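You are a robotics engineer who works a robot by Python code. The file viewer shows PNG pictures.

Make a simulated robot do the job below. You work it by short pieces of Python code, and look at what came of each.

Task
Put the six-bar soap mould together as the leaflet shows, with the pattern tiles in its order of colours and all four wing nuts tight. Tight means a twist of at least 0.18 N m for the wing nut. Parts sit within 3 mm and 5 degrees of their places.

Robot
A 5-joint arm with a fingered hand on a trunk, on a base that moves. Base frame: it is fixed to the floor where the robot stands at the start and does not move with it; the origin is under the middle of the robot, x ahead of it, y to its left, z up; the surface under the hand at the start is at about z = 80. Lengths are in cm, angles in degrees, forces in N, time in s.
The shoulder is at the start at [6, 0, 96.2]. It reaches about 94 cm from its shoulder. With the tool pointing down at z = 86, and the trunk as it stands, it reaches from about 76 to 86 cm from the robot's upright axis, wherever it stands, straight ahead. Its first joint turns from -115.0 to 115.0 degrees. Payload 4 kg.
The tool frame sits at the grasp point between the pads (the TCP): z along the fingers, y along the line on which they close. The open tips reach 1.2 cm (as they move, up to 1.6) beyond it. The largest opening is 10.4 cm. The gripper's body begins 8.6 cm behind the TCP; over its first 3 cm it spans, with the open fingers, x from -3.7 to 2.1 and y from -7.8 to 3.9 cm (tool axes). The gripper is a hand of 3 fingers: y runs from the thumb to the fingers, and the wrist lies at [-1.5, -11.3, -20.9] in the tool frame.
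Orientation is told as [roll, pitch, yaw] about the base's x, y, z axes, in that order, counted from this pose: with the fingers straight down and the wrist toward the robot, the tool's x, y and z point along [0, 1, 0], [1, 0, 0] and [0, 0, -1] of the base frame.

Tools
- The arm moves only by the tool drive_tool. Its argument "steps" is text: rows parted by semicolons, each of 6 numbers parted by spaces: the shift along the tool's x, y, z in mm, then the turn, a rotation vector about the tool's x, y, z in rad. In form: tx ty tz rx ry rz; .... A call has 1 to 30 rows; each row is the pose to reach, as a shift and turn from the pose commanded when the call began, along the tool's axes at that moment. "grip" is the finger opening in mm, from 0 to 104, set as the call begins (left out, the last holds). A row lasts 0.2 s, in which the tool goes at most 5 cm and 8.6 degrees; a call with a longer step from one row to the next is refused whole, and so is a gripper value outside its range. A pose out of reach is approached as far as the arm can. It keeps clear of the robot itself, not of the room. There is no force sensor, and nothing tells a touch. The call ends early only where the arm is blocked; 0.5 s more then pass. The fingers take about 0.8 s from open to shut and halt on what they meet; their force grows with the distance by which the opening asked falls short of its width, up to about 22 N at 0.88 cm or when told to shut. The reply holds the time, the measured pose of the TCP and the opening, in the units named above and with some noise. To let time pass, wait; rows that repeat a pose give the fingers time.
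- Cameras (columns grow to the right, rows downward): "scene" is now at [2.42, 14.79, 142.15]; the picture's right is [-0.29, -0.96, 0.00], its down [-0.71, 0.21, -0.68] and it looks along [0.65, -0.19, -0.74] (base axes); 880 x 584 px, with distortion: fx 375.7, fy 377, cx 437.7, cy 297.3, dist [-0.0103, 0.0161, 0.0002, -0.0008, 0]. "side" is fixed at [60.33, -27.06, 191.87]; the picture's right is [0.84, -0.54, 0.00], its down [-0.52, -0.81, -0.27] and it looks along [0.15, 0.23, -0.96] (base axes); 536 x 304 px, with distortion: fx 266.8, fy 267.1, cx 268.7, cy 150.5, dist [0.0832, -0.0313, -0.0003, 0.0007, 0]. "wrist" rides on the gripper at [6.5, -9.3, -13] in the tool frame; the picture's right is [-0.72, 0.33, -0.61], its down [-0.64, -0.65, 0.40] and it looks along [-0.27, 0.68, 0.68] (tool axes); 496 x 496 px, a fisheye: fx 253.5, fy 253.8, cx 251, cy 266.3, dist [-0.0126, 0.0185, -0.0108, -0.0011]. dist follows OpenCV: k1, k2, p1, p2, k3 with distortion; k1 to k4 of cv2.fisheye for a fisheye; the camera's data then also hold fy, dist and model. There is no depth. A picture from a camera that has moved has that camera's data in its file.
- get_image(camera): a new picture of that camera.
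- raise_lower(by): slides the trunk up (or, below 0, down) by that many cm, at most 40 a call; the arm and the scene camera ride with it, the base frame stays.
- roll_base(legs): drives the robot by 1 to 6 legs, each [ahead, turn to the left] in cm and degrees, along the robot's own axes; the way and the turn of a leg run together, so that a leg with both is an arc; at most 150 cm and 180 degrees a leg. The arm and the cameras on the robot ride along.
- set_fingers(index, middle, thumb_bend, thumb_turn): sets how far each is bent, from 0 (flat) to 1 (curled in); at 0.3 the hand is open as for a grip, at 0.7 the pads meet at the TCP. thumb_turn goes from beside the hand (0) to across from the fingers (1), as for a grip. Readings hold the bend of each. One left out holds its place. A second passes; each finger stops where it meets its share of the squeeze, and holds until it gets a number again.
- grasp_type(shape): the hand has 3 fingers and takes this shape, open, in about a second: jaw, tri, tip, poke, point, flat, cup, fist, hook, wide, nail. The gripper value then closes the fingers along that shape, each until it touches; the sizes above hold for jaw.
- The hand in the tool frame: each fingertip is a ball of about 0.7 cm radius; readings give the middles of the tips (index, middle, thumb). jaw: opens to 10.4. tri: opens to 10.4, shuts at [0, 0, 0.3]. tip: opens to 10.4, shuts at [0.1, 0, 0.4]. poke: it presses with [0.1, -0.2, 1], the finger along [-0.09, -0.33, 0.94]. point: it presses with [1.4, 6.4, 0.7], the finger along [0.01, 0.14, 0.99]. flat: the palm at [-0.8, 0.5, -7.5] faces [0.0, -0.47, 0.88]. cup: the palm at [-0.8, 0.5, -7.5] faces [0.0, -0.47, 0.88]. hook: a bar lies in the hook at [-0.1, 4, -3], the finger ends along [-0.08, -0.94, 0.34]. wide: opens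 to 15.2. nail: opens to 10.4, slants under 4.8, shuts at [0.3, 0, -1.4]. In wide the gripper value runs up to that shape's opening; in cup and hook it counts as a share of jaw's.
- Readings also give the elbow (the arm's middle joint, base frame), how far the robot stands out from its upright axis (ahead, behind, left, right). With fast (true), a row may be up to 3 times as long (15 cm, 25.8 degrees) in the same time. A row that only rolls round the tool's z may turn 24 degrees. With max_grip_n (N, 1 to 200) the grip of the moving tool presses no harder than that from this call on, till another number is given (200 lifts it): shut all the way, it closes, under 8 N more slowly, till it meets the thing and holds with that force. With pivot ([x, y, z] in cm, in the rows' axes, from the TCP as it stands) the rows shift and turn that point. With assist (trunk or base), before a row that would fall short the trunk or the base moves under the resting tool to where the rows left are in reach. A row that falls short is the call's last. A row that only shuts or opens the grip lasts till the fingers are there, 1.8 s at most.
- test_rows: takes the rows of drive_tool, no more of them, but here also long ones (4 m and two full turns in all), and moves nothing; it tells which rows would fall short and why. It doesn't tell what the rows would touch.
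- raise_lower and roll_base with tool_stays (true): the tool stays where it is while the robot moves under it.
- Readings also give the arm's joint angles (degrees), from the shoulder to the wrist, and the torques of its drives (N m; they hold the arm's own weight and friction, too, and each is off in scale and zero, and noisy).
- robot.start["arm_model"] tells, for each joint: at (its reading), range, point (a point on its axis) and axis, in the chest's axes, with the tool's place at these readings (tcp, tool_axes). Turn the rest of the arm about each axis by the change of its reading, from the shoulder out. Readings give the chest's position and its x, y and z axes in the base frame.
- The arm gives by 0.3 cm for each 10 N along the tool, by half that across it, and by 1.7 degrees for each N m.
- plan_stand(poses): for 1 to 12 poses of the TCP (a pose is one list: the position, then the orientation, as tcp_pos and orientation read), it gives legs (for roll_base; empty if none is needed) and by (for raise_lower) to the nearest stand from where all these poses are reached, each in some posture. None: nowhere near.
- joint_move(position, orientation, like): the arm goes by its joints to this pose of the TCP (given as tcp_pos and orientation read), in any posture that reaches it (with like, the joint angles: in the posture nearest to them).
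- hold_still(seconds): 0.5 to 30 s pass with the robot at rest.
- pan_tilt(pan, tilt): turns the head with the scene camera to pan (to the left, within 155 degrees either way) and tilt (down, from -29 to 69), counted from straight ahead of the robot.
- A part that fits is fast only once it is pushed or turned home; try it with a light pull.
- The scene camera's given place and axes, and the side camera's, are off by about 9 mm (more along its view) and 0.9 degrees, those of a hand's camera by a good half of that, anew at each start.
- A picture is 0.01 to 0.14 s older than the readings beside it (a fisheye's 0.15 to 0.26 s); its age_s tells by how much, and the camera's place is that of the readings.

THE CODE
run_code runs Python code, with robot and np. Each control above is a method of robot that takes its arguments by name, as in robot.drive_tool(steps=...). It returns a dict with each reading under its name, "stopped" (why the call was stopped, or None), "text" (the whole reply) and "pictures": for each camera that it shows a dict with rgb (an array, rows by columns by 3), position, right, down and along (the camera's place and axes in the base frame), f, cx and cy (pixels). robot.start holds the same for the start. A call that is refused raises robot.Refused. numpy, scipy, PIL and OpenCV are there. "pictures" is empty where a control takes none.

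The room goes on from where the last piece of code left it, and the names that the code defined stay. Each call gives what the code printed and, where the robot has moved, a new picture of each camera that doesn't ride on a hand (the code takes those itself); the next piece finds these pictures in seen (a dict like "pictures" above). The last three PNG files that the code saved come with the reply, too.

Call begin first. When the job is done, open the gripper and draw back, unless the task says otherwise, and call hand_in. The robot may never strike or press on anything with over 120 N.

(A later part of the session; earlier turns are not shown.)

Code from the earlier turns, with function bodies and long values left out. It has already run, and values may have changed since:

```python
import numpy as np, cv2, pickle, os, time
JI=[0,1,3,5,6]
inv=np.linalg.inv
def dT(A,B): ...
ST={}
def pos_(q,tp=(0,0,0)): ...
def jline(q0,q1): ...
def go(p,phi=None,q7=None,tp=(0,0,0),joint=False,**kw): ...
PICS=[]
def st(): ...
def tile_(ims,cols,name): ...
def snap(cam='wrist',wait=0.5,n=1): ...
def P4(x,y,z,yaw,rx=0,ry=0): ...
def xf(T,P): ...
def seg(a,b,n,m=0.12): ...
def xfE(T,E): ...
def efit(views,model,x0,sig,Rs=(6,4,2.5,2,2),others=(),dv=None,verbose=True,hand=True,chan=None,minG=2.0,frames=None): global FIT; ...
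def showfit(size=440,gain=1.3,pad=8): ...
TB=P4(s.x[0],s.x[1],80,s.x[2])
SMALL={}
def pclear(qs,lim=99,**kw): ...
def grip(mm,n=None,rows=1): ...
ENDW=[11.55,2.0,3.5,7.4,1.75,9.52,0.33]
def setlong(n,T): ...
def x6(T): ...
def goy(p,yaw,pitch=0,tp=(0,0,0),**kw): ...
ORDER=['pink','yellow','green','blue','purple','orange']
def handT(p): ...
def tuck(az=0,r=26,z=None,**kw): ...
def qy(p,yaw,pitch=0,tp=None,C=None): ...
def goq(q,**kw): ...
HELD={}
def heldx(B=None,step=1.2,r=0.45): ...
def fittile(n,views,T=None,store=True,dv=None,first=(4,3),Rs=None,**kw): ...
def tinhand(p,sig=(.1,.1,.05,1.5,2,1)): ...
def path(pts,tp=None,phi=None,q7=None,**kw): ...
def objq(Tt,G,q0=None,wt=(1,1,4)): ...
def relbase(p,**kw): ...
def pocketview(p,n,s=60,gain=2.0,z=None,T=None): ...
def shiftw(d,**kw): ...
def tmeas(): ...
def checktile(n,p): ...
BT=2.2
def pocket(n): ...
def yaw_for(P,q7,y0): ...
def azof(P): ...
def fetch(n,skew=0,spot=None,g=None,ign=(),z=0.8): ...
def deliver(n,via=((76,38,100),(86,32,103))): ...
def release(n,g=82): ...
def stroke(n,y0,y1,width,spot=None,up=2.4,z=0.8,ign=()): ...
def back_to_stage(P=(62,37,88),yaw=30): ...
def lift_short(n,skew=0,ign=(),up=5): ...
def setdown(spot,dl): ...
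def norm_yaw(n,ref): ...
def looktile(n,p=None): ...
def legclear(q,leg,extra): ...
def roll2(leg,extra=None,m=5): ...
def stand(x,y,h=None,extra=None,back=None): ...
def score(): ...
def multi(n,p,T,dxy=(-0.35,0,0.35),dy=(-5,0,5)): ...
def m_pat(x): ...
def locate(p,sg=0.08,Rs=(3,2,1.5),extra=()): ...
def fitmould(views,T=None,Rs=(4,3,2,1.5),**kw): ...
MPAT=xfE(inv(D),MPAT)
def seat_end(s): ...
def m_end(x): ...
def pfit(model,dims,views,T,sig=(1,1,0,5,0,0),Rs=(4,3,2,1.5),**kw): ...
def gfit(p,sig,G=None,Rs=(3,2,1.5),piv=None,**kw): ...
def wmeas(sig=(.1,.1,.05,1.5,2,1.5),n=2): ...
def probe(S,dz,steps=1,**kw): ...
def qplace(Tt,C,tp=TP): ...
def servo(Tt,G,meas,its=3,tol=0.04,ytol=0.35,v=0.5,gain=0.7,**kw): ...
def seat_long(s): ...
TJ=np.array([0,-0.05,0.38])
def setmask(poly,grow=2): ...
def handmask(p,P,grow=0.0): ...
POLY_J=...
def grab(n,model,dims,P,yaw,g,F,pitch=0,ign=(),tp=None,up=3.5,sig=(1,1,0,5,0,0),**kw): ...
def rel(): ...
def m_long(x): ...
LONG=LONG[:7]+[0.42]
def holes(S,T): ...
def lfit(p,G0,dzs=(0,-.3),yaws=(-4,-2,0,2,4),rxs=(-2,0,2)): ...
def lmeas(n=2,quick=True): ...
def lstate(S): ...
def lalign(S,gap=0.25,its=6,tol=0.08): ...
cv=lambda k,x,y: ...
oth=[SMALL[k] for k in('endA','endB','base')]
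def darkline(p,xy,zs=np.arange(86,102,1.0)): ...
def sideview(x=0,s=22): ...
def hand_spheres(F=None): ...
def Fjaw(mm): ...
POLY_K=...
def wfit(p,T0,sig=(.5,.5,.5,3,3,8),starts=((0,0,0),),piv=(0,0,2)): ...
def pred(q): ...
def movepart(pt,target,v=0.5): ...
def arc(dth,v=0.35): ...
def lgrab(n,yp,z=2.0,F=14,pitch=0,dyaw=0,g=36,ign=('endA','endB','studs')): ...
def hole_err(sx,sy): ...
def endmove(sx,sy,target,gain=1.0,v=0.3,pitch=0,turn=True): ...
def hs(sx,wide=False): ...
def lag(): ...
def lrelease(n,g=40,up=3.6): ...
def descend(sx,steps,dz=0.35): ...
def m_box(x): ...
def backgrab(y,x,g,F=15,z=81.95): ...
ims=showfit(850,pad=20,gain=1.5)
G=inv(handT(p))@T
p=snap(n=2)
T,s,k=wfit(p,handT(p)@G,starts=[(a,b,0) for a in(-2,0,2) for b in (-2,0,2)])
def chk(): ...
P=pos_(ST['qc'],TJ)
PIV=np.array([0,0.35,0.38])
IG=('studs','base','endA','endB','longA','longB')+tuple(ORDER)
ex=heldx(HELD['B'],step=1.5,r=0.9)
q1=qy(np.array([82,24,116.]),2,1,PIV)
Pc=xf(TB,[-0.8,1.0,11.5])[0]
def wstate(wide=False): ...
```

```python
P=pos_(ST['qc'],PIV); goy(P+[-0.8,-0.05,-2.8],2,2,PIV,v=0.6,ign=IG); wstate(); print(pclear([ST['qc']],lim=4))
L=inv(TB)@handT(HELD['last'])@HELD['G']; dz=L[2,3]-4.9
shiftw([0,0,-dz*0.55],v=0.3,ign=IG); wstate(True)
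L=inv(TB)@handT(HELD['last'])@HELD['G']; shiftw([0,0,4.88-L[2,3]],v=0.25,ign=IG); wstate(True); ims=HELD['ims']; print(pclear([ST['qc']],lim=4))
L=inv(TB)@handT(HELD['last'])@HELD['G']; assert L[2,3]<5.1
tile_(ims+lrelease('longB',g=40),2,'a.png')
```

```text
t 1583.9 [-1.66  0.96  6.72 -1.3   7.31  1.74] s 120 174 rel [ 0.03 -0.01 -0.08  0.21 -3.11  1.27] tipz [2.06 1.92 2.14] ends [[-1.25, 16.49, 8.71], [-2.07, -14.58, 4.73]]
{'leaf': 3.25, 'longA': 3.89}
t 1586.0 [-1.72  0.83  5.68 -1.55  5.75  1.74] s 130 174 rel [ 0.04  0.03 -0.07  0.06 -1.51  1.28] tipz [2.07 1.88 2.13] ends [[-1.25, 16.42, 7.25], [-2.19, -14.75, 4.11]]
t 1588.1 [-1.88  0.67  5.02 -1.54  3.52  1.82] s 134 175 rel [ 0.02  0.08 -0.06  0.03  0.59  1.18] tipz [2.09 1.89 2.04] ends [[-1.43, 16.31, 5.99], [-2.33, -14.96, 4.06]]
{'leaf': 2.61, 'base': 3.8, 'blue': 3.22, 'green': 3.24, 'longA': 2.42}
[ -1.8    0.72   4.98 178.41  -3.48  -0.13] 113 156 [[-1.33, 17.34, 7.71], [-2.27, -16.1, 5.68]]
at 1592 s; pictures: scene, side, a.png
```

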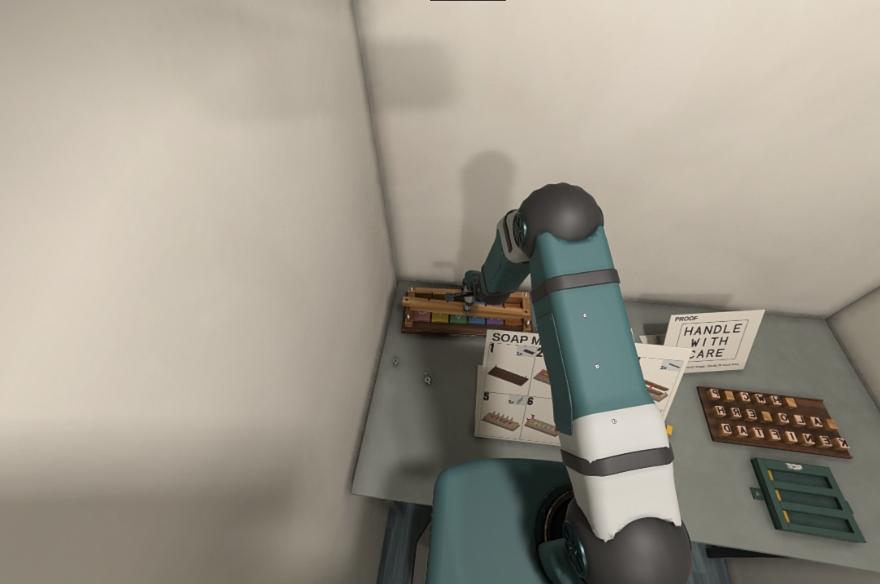

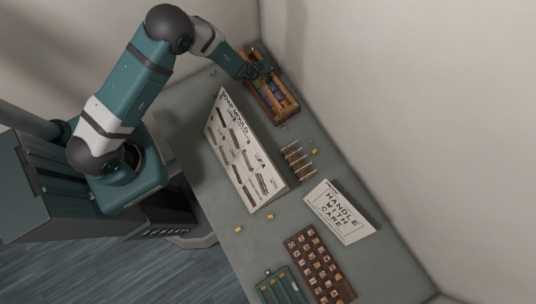

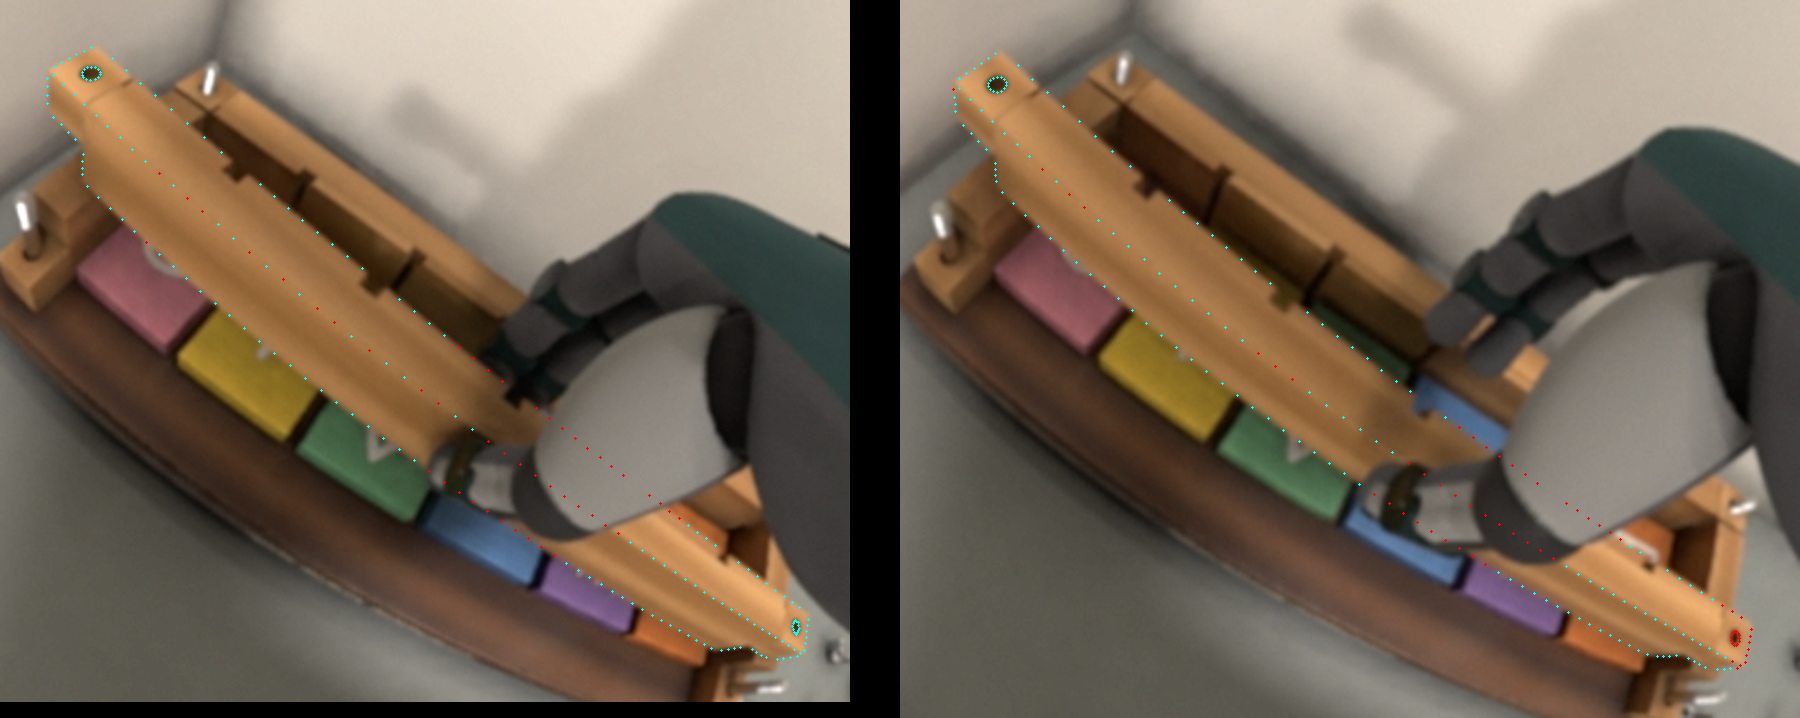

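```python
def woodE():
    E=[]; H=3.5; W=2.03
    T=inv(TB)@SMALL['longA'][0]; L=35.72; X=[seg([W/2,-L/2,H],[W/2,L/2,H],50,.01)]
    ys=[-L/2]+[5.3*i for i in range(-2,3)]+[L/2]
    for a,b in zip(ys,ys[1:]): X.append(seg([-W/2,a,H],[-W/2,b,H],7,.14))
    for s in (-1,1): X.append(seg([-W/2,s*L/2,H],[W/2,s*L/2,H],6))
    for i in range(-2,3):
        for s in (-1,1): X.append(seg([-W/2,5.3*i+s*LONG[7]/2,1.0],[-W/2,5.3*i+s*LONG[7]/2,2.7],4,.05))
    E.append(xfE(T,np.vstack(X)))
    for sy,dx,dy in ((1,-.07,-.03),(-1,-.04,-.01)):
        X=[]
        for s in (-1,1): X+=[seg([-3.69,s,3.52],[3.69,s,3.52],12,.06),seg([-5.78,s,1.76],[-3.69,s,1.76],4,.2)]
        X+=[seg([-3.69,-1,3.52],[-3.69,1,3.52],5),seg([-5.78,-1,1.76],[-5.78,1,1.76],5),seg([-5.78,-1,0],[-5.78,1,0],5)]
        E.append(xfE(P4(dx,sy*16.75+dy,BT,0),np.vstack(X)))
    E+=[seg([-6.915,-18.87,0],[-6.915,18.87,0],40,.02)]
    for s in (-1,1): E.append(seg([-6.9,s*18.87,1.88],[6.9,s*18.87,1.88],10,.05))
    return np.vstack(E)
WOOD=woodE()
def locate(p,sg=0.08,Rs=(3,2,1.5),extra=(),wood=True):
    oth=[v for k,v in SMALL.items() if k not in ['base','studs']+ORDER]+list(extra)
    if 'n' in HELD and HELD.get('B'): oth.append((handT(p)@HELD['G'],HELD['B']))
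    E=np.vstack([MPAT,WOOD]) if wood else MPAT
    m=lambda x:(P4(*x[:6]),[((-6.9,-18.87,0),(6.9,18.87,1.88))],E)
    efit([p],m,x6(TB),np.zeros(6),dv=np.array([sg]*3+[.07]*3),Rs=Rs,others=oth,verbose=False,minG=1.5)
    return FIT['views'][0]
TBrest=SMALL.pop('longB'); ref=[p for p in PICS if p['cam']=='wrist' and abs(p['t']-1434.9)<0.3][0]
a=locate(ref,wood=False); b=locate(ref); print('ref',dT(handT(ref),handT(a)),dT(handT(ref),handT(b))); ims=showfit(850,gain=1.5); SMALL['longB']=TBrest
p=PICS[-1]; a=locate(p,wood=False); b=locate(p); print(dT(handT(p),handT(a)),dT(handT(p),handT(b))); ims+=showfit(850,gain=1.8)
T,s,k=wfit(b,TBrest[0]); setlong('longB',T); L=inv(TB)@T; print(x6(L),xf(L,[[0,-16.76,1.72],[0,16.76,1.72],[0,-15.67,0]]))
tile_(ims,2,'a.png')
```

```text
ref [-0.028  0.076 -0.088 -0.026  0.043 -0.053] [-0.034  0.087 -0.091 -0.05   0.025  0.002]
[-0.037 -0.03  -0.075  0.002 -0.049 -0.038] [-0.038  0.006 -0.103 -0.022 -0.036 -0.087]
[ -1.785   0.706   5.007 178.457  -3.492  -0.1  ] [[ -1.333  17.324   7.745]
 [ -2.238 -16.122   5.703]
 [ -1.363  16.341   5.962]]
at 1592 s; pictures: a.png
```

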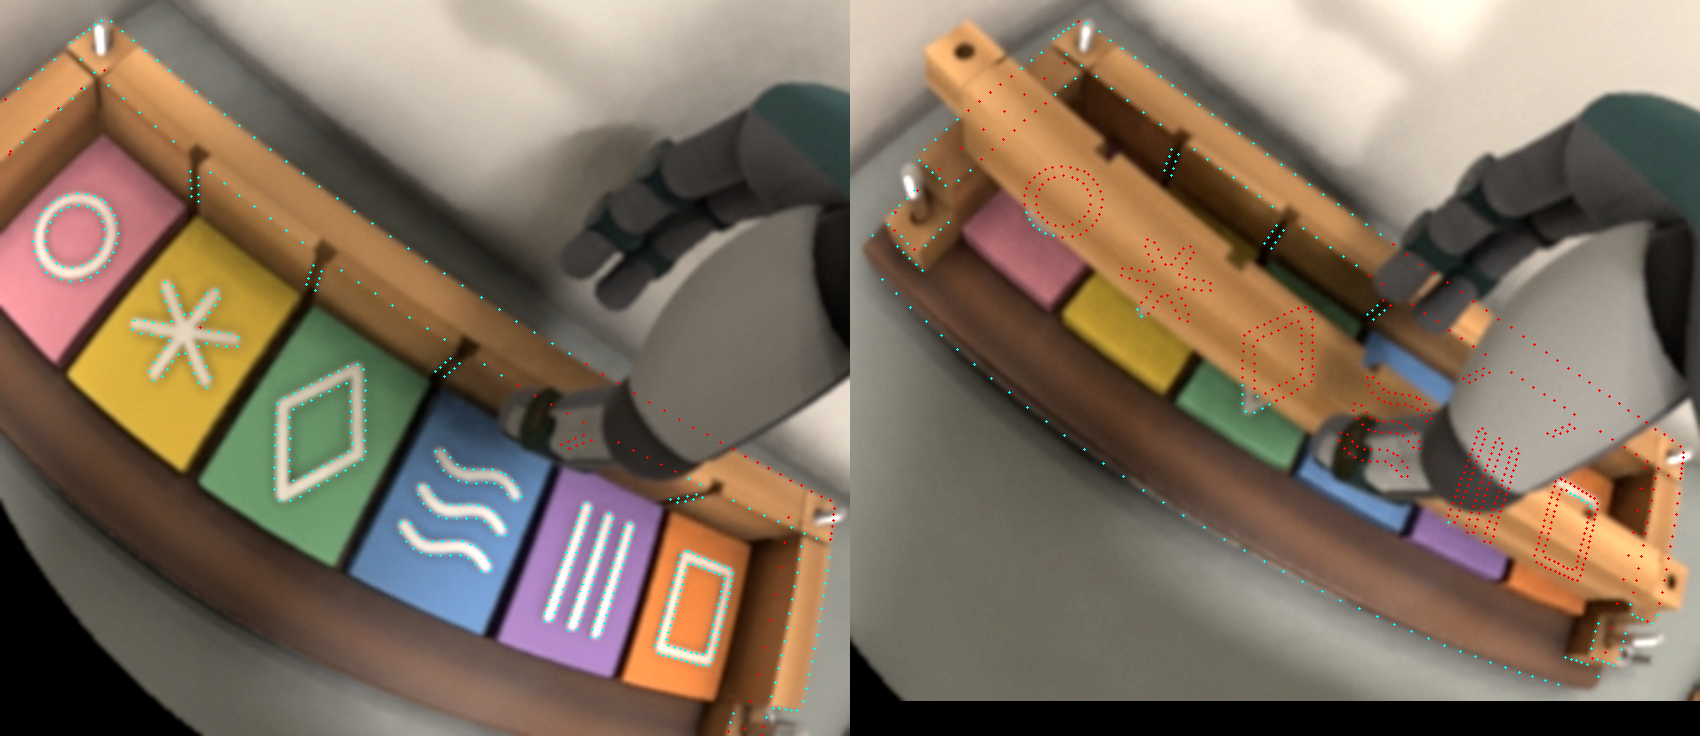

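```python
V=[]; P=pos_(ST['qc'],TJ); go(P+[0,0,2],tp=TJ,v=1.5)
for P,ya,pt in (([88,36,93],8,0),([86,42,93],12,-8),([84,36,91],8,-12)):
    goy(np.array(P,float),ya,pt,TJ,v=2); V.append(locate(snap(n=3)))
oth=[SMALL[k] for k in('longA','longB')]
T=pfit(m_end,ENDW,V,seat_end(1),sig=(.2,.2,.5,2,2,4),others=oth,Rs=(5,4,3,2,1.5)); print(x6(inv(seat_end(1))@T))
tile_(showfit(560,pad=25,gain=1.8),3,'a.png')
T=pfit(m_long,LONG,V,SMALL['longB'][0],sig=(.2,.2,.5,2,2,4)); L=inv(TB)@T; print(x6(L),xf(L,[[0,-16.76,1.72],[0,16.76,1.72],[0,-15.67,0]]))
tile_(showfit(560,pad=25,gain=1.8),3,'b.png')
```

```text
Traceback (most recent call last):
  File "code165", line 4, in <module>
    goy(np.array(P,float),ya,pt,TJ,v=2); V.append(locate(snap(n=3)))
    ~~~^^^^^^^^^^^^^^^^^^^^^^^^^^^^^^^^
AssertionError: ('clearance', {'leaf': -0.21})
at 1597 s; pictures: scene, side
```

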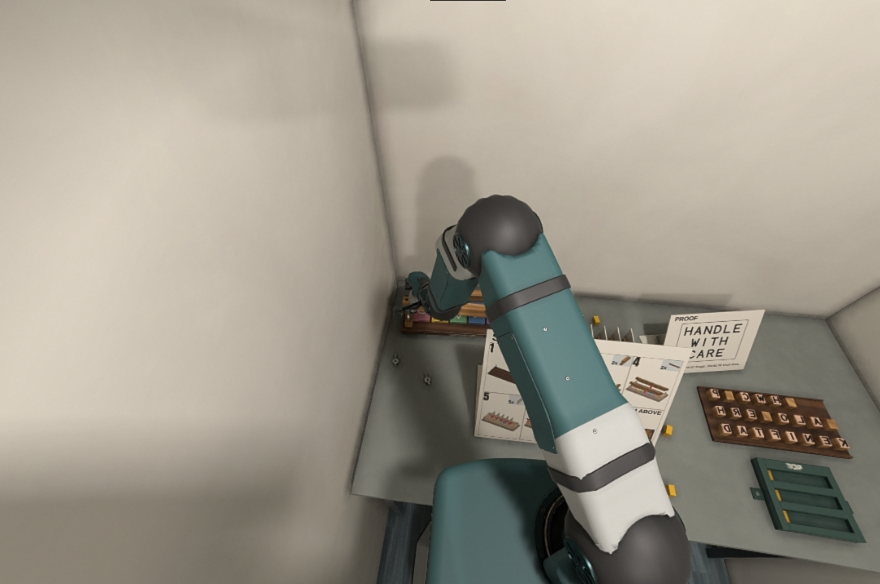

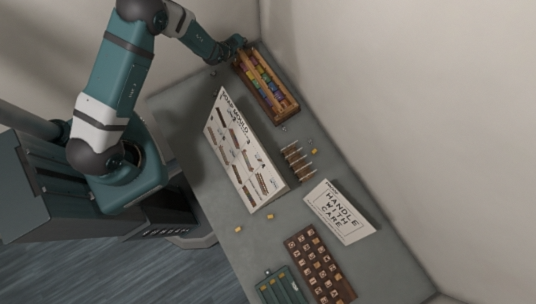

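```python
V.append(b)
oth=[SMALL[k] for k in('longA','longB')]
T=pfit(m_end,ENDW,V,seat_end(1),sig=(.2,.2,.5,2,2,4),others=oth,Rs=(5,4,3,2,1.5)); print(x6(inv(seat_end(1))@T))
tile_(showfit(560,pad=25,gain=1.8),3,'a.png')
T=pfit(m_long,LONG,V,SMALL['longB'][0],sig=(.2,.2,.5,2,2,4)); L=inv(TB)@T; print(x6(L),xf(L,[[0,-16.76,1.72],[0,16.76,1.72],[0,-15.67,0]]))
tile_(showfit(560,pad=25,gain=1.8),3,'b.png')
```

```text
fit [90.258 43.094 82.434  1.714  1.66  -1.968 11.56   2.     3.52   7.38   1.76   9.5    0.33 ] sd [0.01 0.02 0.03 0.16 0.42 0.27] n [78, 61, 78] med 0.44
[-0.058  0.048  0.234 -0.03   1.66  -1.968]
fit [  89.05    27.049   84.889 -179.871   -3.4     -0.352   35.72     2.03     3.5     31.35     1.72    33.53     0.31     0.35 ] sd [0.01 0.01 0.02 0.04 0.08 0.14] n [146, 98, 156] med 0.30
[ -1.754   0.798   4.889 178.385  -3.4    -0.352] [[ -1.269  17.419   7.6  ]
 [ -2.224 -16.028   5.612]
 [ -1.307  16.434   5.818]]
at 1597 s; pictures: a.png, b.png
```

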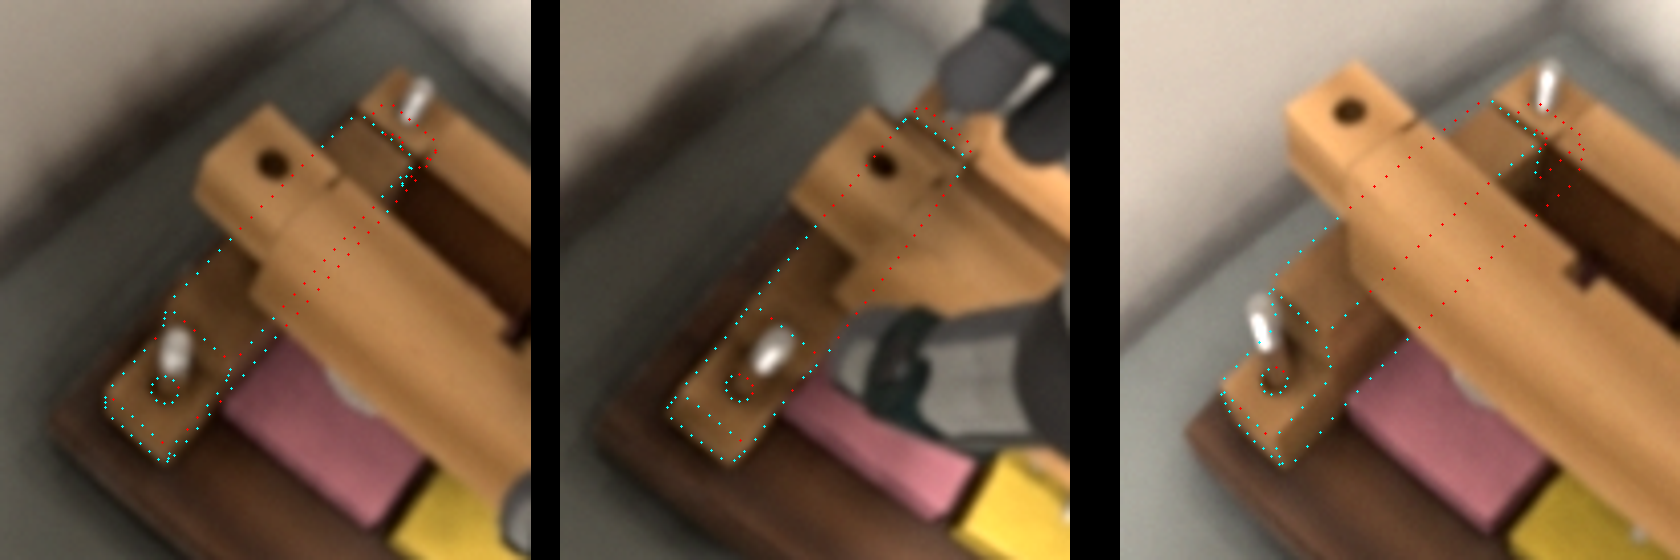

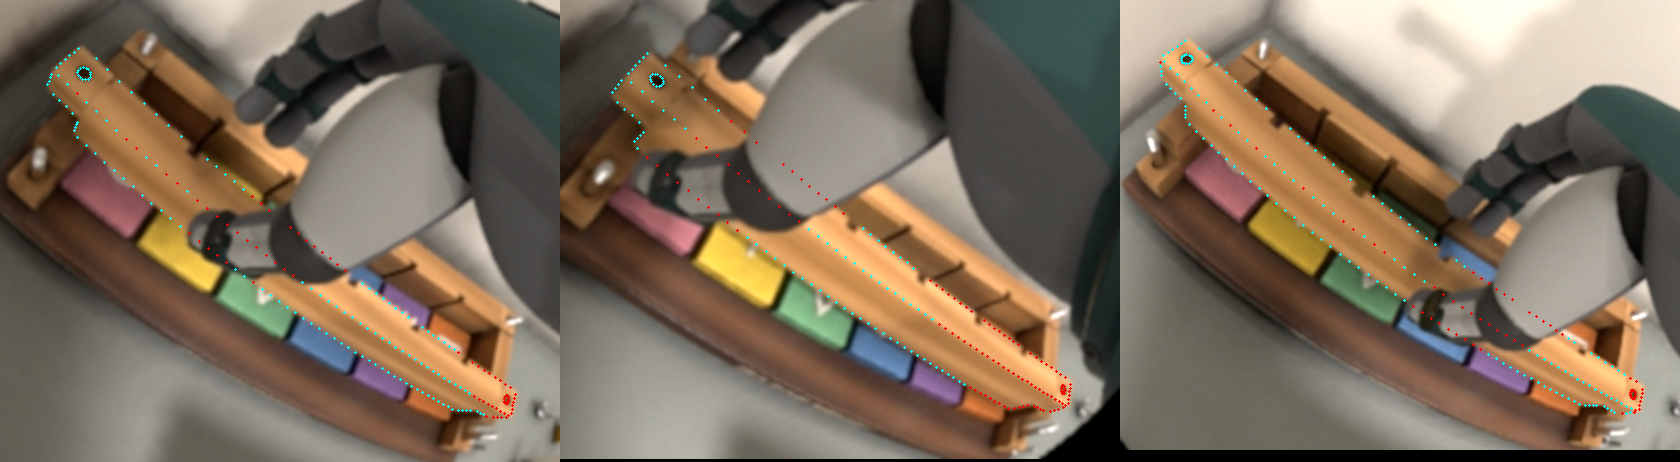

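```python
setlong('longB',T); P=pos_(ST['qc'],TJ); goy(np.array([88,36,93.5]),5,1,TJ,v=2)
for pt in (0,2,4): print(pt,pclear([qy(xf(TB,[-4.3,8.4,5.8])[0],5,pt,TJ)],lim=5,F=Fjaw(20)))
lgrab('longB',-8.2,dyaw=2.5,pitch=1,ign=('endA','endB','studs','longA')); print(hole_err(-1,1))
e=hole_err(-1,1); endmove(-1,1,[e[0],e[1],0.85],turn=False,pitch=1); hs(-1)
endmove(-1,1,[-0.4,0.0,0.75],v=0.4,pitch=1); hs(-1,True)
tile_(HELD['ims'],1,'a.png'); st(); print(pclear([ST['qc']],lim=4))
```

```text
0 {'table': 4.83, 'leaf': 1.09, 'base': 2.63, 'yellow': 2.05, 'green': 2.93, 'pink': 2.91, 'longA': 3.04, 'longB': -1.67}
2 {'table': 4.78, 'leaf': 1.83, 'base': 2.58, 'yellow': 2.0, 'green': 2.89, 'pink': 2.85, 'longA': 2.89, 'longB': -1.63}
4 {'table': 4.73, 'leaf': 2.59, 'base': 2.53, 'yellow': 1.95, 'green': 2.86, 'pink': 2.79, 'longA': 2.74, 'longB': -1.56}
grab [ -1.89   0.71   5.06 178.62  -3.4   -0.15] 103 137 [ 0.41  1.28  0.45 -1.08  1.28  0.38  0.02 -1.59  0.33]
piv [-0.191 -8.2    1.879]
[3.27  0.574 0.768]
t 1609.0 [-1.88  0.71  5.04 -1.38  3.4   0.12] s 104 138 rel [-0.   -0.01 -0.01 -0.    0.    0.02] tipz [1.87 1.65 1.97] ends [[-1.5, 16.35, 5.97], [-2.26, -14.93, 4.11]]
   L [3.28 0.57 0.75] R [ 2.47  0.64 -1.23]
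t 1612.9 [-3.88  0.11  5.1   5.06  3.56  0.36] s 143 185 rel [ 0.01  0.02 -0.02  0.48 -4.36 -0.7 ] tipz [1.86 1.76 1.96] ends [[-5.25, 15.69, 6.08], [-2.51, -15.47, 4.13]]
   L [-0.58 -0.09  0.86] R [ 2.36  0.1  -1.22]
t 1612.9 tcp [86.13, 34.37, 87.79] [10.2, 0.8, 8.7] gap 1.26 q [-22.3  63.1 100.4 -20.9  17.1] phi 142.6 err [ 0.03 -0.17  0.01 -0.23  0.05  0.15] base [27.97, 10.19, 0.1] cz 129.15
{'leaf': 2.49, 'yellow': 3.72}
at 1613 s; pictures: scene, side, a.png
```

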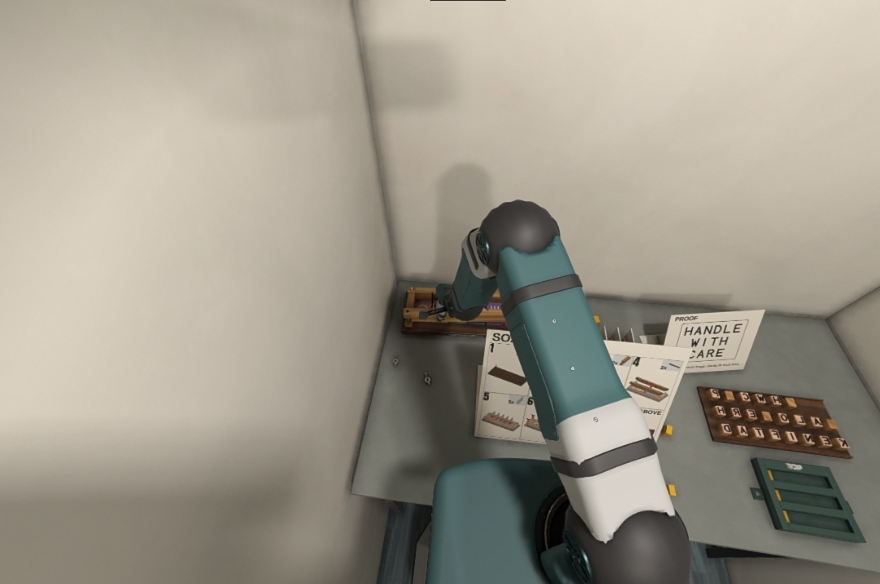

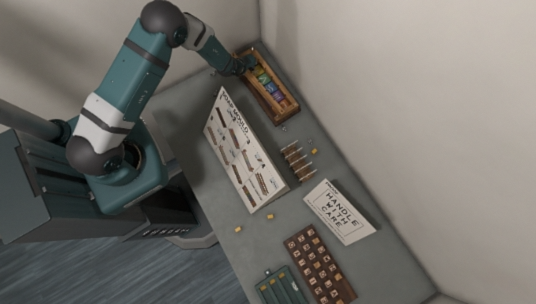

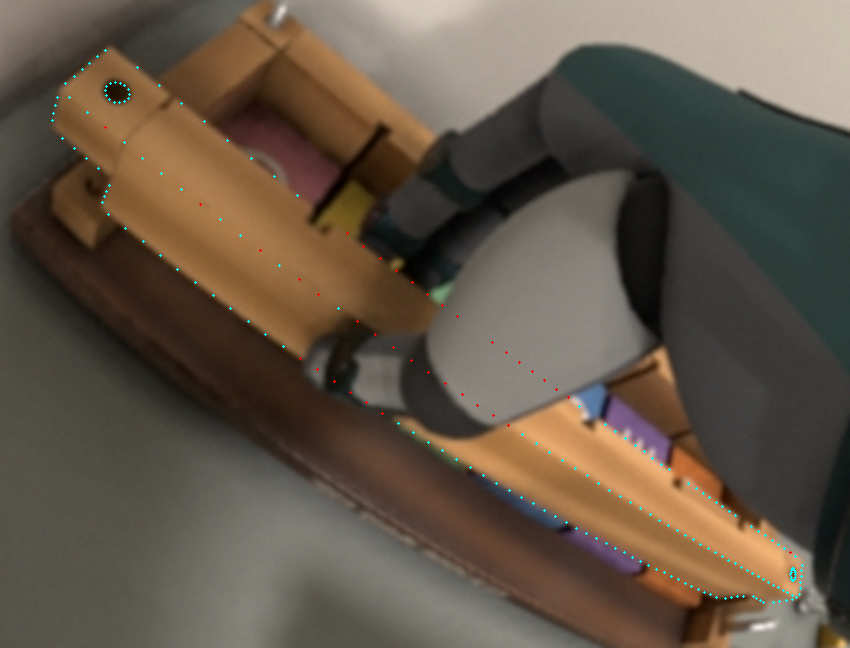

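```python
endmove(-1,1,[-0.4,-0.03,0.3],turn=False,pitch=1); hs(-1)
endmove(-1,1,[-0.08,0.0,0.28],turn=False,pitch=1,gain=0.9); hs(-1)
for i in range(3):
    e=hole_err(-1,1)
    if abs(e[0]+0.04)<0.06 and abs(e[1]-0.01)<0.06: break
    endmove(-1,1,[-0.04,0.01,0.28],turn=False,pitch=1,gain=0.7); hs(-1)
shiftw([0,0,-0.42],v=0.15,ign=IG,minc=0.5); hs(-1); print(lag())
tile_(HELD['ims'],1,'a.png'); st()
```

```text
t 1614.2 [-3.67  0.19  4.78  4.53  2.69  0.22] s 137 177 rel [ 0.03  0.02 -0.   -0.04 -3.42 -0.55] tipz [1.85 1.72 1.95] ends [[-4.91, 15.79, 5.51], [-2.44, -15.42, 4.04]]
   L [-0.23  0.04  0.28] R [ 2.41  0.18 -1.29]
t 1615.2 [-3.65  0.1   4.72  4.59  2.61  0.22] s 136 174 rel [ 0.03  0.02 -0.    0.06 -3.36 -0.56] tipz [1.85 1.72 1.95] ends [[-4.9, 15.71, 5.43], [-2.4, -15.5, 4.0]]
   L [-0.23 -0.04  0.2 ] R [ 2.45  0.1  -1.33]
t 1616.3 [-3.6   0.18  4.79  4.54  2.69  0.07] s 134 174 rel [ 0.04 -0.02  0.01 -0.07 -3.47 -0.38] tipz [1.91 1.67 1.92] ends [[-4.84, 15.79, 5.53], [-2.37, -15.42, 4.05]]
   L [-0.17  0.03  0.3 ] R [ 2.48  0.18 -1.28]
t 1617.3 [-3.49  0.22  4.85  4.67  2.87  0.13] s 132 176 rel [ 0.06 -0.01  0.04  0.09 -3.65 -0.41] tipz [1.88 1.65 1.89] ends [[-4.76, 15.82, 5.64], [-2.22, -15.38, 4.07]]
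   L [-0.09  0.06  0.41] R [ 2.63  0.21 -1.27]
t 1619.1 [-3.43  0.17  4.67  4.59  2.55  0.14] s 128 165 rel [ 0.04 -0.01  0.04  0.1  -3.28 -0.5 ] tipz [1.88 1.79 1.89] ends [[-4.68, 15.78, 5.36], [-2.18, -15.43, 3.97]]
   L [-0.01  0.03  0.13] R [ 2.67  0.17 -1.36]
[ 0.04 -0.01  0.24]
t 1619.1 tcp [86.74, 34.41, 87.23] [10.2, 0.8, 8.6] gap 1.34 q [-22.2  64.3  98.7 -20.5  17.1] phi 142.5 err [ 0.02  0.03 -0.24 -0.25  0.12  0.25] base [27.97, 10.19, 0.1] cz 129.15
at 1619 s; pictures: scene, side, a.png
```

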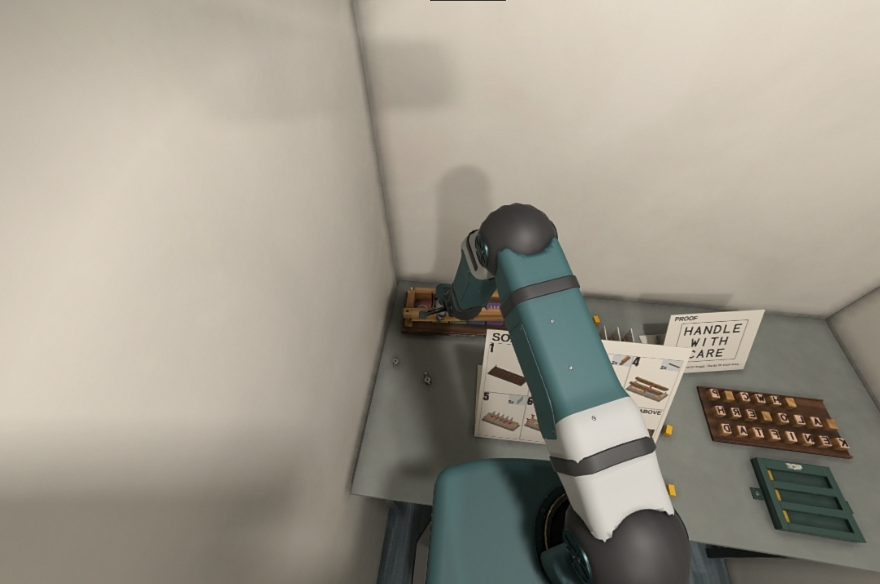

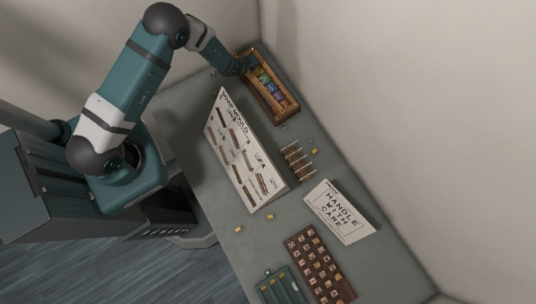

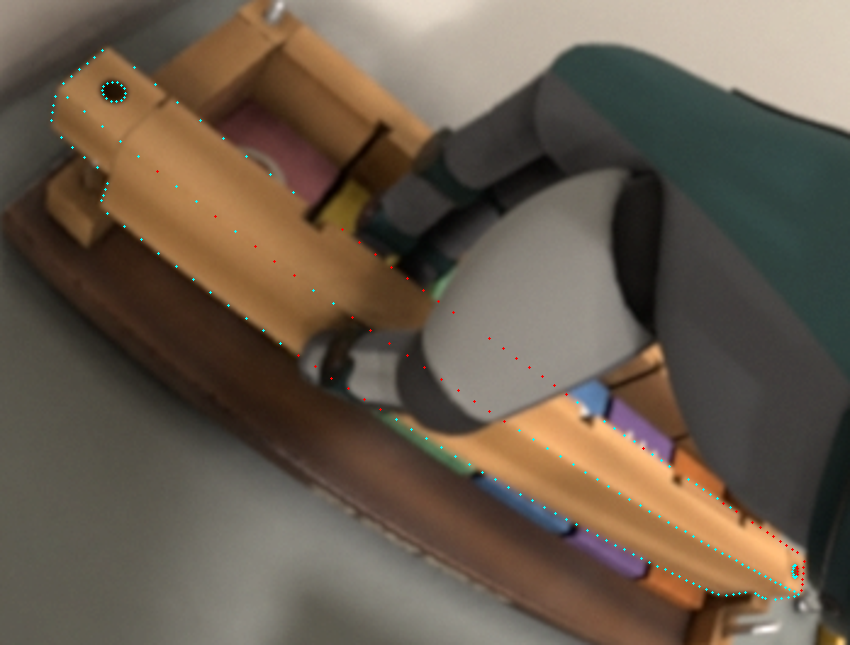

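```python
shiftw([0,0,-0.25],v=0.12,ign=IG,minc=0.5); hs(-1); print(lag(),np.array(ST['r']['joint torques'])[JI])
tile_(HELD['ims'],1,'a.png')
```

```text
t 1620.9 [-3.46  0.17  4.68  4.68  2.47  0.27] s 124 163 rel [ 0.03 -0.01  0.05  0.1  -3.19 -0.7 ] tipz [1.88 1.64 1.87] ends [[-4.74, 15.77, 5.36], [-2.19, -15.44, 4.01]]
   L [-0.06  0.02  0.13] R [ 2.66  0.16 -1.32]
[ 0.03 -0.05  0.37] [ -0.64 -18.09  -2.77   0.04   0.09]
at 1621 s; pictures: scene, side, a.png
```

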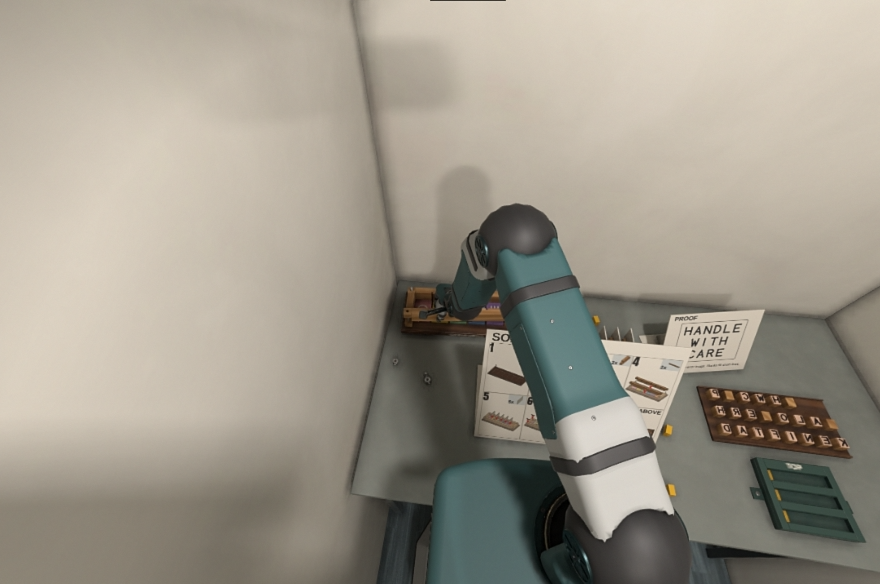

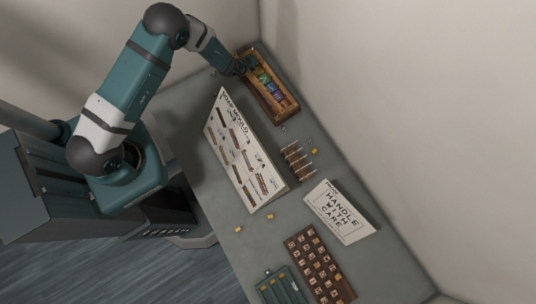

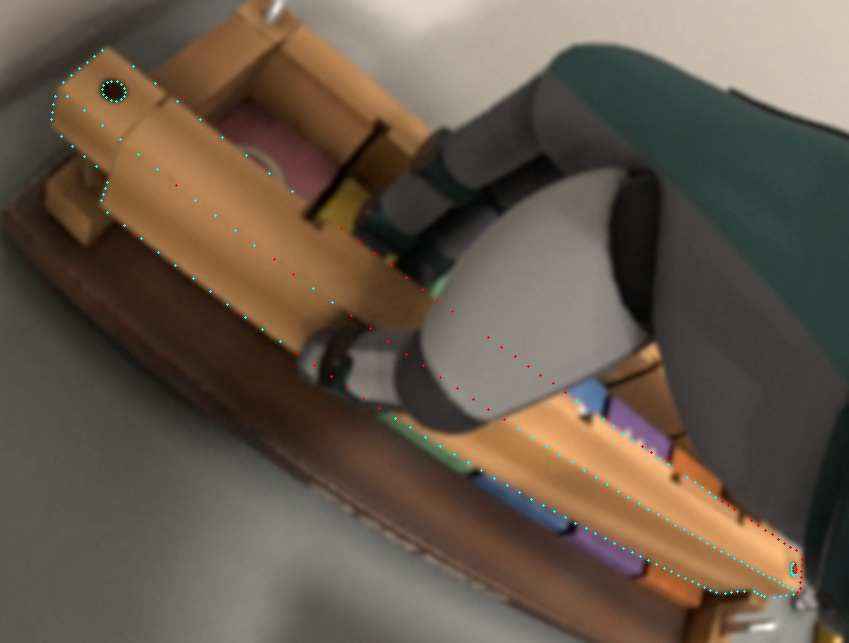

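```python
def tq(): return np.array(ST['r']['joint torques'])[JI]
def peck(sx,sy,xy,zc=0.13,pitch=1):
    endmove(sx,sy,[xy[0],xy[1],zc+0.2],turn=False,pitch=pitch,gain=0.9); wstate(); e=hole_err(sx,sy)
    if np.abs(e[:2]-xy).max()>0.05: endmove(sx,sy,[xy[0],xy[1],zc+0.2],turn=False,pitch=pitch,gain=0.7); wstate(); e=hole_err(sx,sy)
    t0=tq(); dz=(e[2]-zc)*0.75+0.3; shiftw([0,0,-dz],v=0.12,ign=IG,minc=0.5); wstate(); e2=hole_err(sx,sy)
    print('   peck',e.round(2),'->',e2.round(2),'lag',lag(),'dtq',(tq()-t0).round(1))
    if e2[2]<zc-0.17: return True
    shiftw([0,0,dz],v=0.2,ign=IG,minc=0.5); wstate(); return False
shiftw([0,0,0.55],v=0.2,ign=IG,minc=0.5); wstate()
for xy in ((-0.16,-0.05),(-0.17,0.08),(-0.04,-0.1),(0.08,0.0),(-0.04,0.14)):
    if peck(-1,1,np.array(xy)): print('IN',xy); break
tile_(HELD['ims'],1,'a.png')
```

```text
t 1622.7 [-3.48  0.2   4.78  4.75  2.62  0.34] s 131 173 rel [ 0.04 -0.01  0.03  0.14 -3.43 -0.66] tipz [1.89 1.66 1.96] ends [[-4.78, 15.8, 5.5], [-2.19, -15.4, 4.07]]
t 1623.7 [-3.46  0.17  4.78  4.7   2.73  0.41] s 132 175 rel [ 0.03 -0.03  0.02  0.14 -3.55 -0.72] tipz [1.91 1.68 1.98] ends [[-4.73, 15.77, 5.53], [-2.18, -15.43, 4.04]]
t 1624.7 [-3.54  0.13  4.78  4.89  2.7   0.5 ] s 131 173 rel [ 0.02 -0.04  0.    0.25 -3.57 -0.83] tipz [1.93 1.7  1.99] ends [[-4.87, 15.73, 5.52], [-2.21, -15.46, 4.04]]
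t 1626.7 [-3.54  0.01  4.49  4.71  1.91  1.39] s 121 155 rel [ 0.01 -0.03  0.01  0.14 -2.78 -1.71] tipz [1.95 1.7  1.96] ends [[-4.82, 15.62, 5.01], [-2.27, -15.6, 3.97]]
   peck [-0.19 -0.02  0.29] -> [-0.11 -0.11 -0.23] lag [ 0.06 -0.04  0.01] dtq [-0.1 -0.3 -0.4  0.   0.1]
IN (-0.16, -0.05)
at 1627 s; pictures: scene, side, a.png
```

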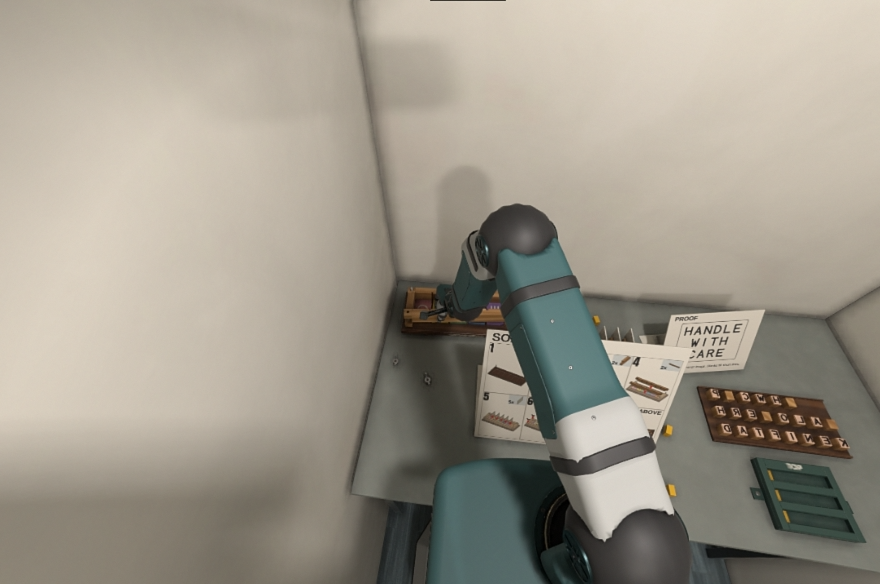

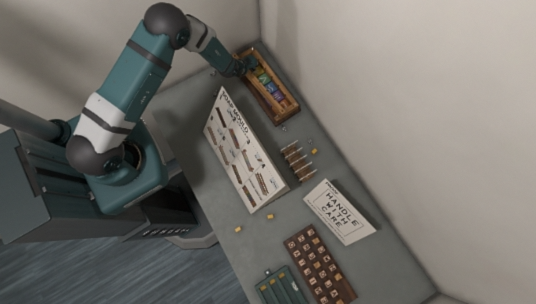

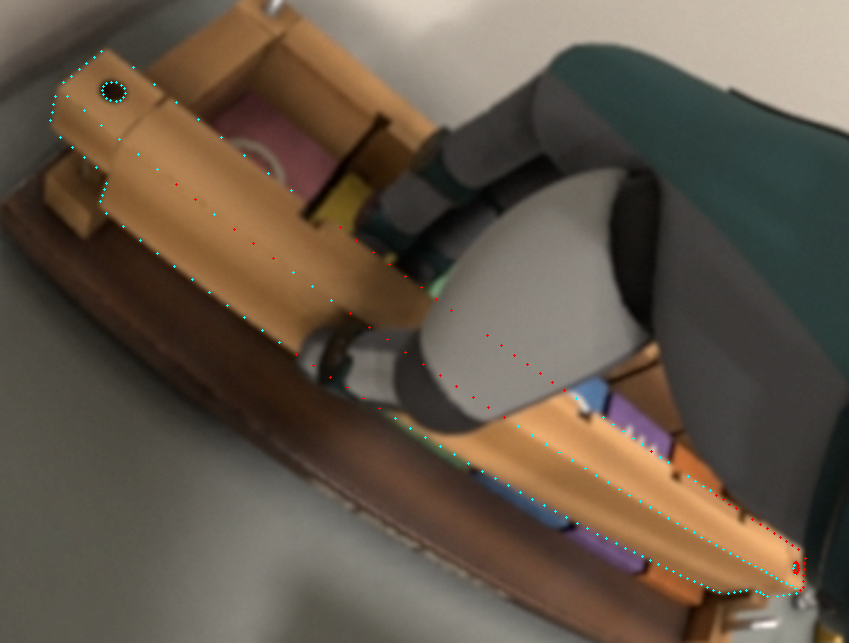

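```python
shiftw([0,0,-0.35],v=0.15,ign=IG,minc=0.5); hs(-1); print(lag())
shiftw([0,0,-0.33],v=0.15,ign=IG,minc=0.5); hs(-1); print(lag())
assert hole_err(-1,1)[2]<-0.8
ims=HELD['ims']; tile_(ims+lrelease('longB'),2,'a.png')
for yp in (0.9,1.5,2.0):
  for pt in (4,6,8,10): print(yp,pt,pclear([qy(xf(TB,[-4.75+dx,-yp,6.5])[0],3,pt,TJ) for dx in(0,)],lim=5,F=Fjaw(20)).get('leaf'),pclear([qy(xf(TB,[-4.75,-yp,4.2])[0],3,pt,TJ)],lim=5,F=Fjaw(20)).get('leaf'))
```

```text
t 1628.5 [-3.53  0.02  4.27  4.57  1.1   1.43] s 114 150 rel [ 0.   -0.04 -0.    0.02 -1.96 -1.81] tipz [1.97 1.7  1.97] ends [[-4.77, 15.64, 4.57], [-2.29, -15.6, 3.97]]
   L [-0.06 -0.06 -0.69] R [ 2.59  0.05 -1.34]
[ 0.01  0.04 -0.01]
t 1630.5 [-3.44 -0.03  4.03  4.59  0.46  0.96] s 112 148 rel [ 0.02 -0.03  0.01  0.06 -1.34 -1.33] tipz [1.95 1.66 1.84] ends [[-4.69, 15.59, 4.16], [-2.18, -15.65, 3.91]]
   L [ 0.   -0.1  -1.12] R [ 2.68  0.01 -1.38]
[0.22 0.15 0.12]
[  -3.36   -0.04    3.97 -175.22   -0.8     1.08] 82 112 [[-4.79, 16.63, 5.92], [-1.99, -16.77, 5.45]]
0.9 4 0.86 0.15
0.9 6 1.69 0.93
0.9 8 2.52 1.71
0.9 10 3.36 2.49
1.5 4 0.89 0.18
1.5 6 1.72 0.96
1.5 8 2.55 1.74
1.5 10 3.39 2.53
2.0 4 0.91 0.21
2.0 6 1.74 0.98
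2.0 8 2.58 1.77
2.0 10 3.41 2.55
at 1635 s; pictures: scene, side, a.png
```

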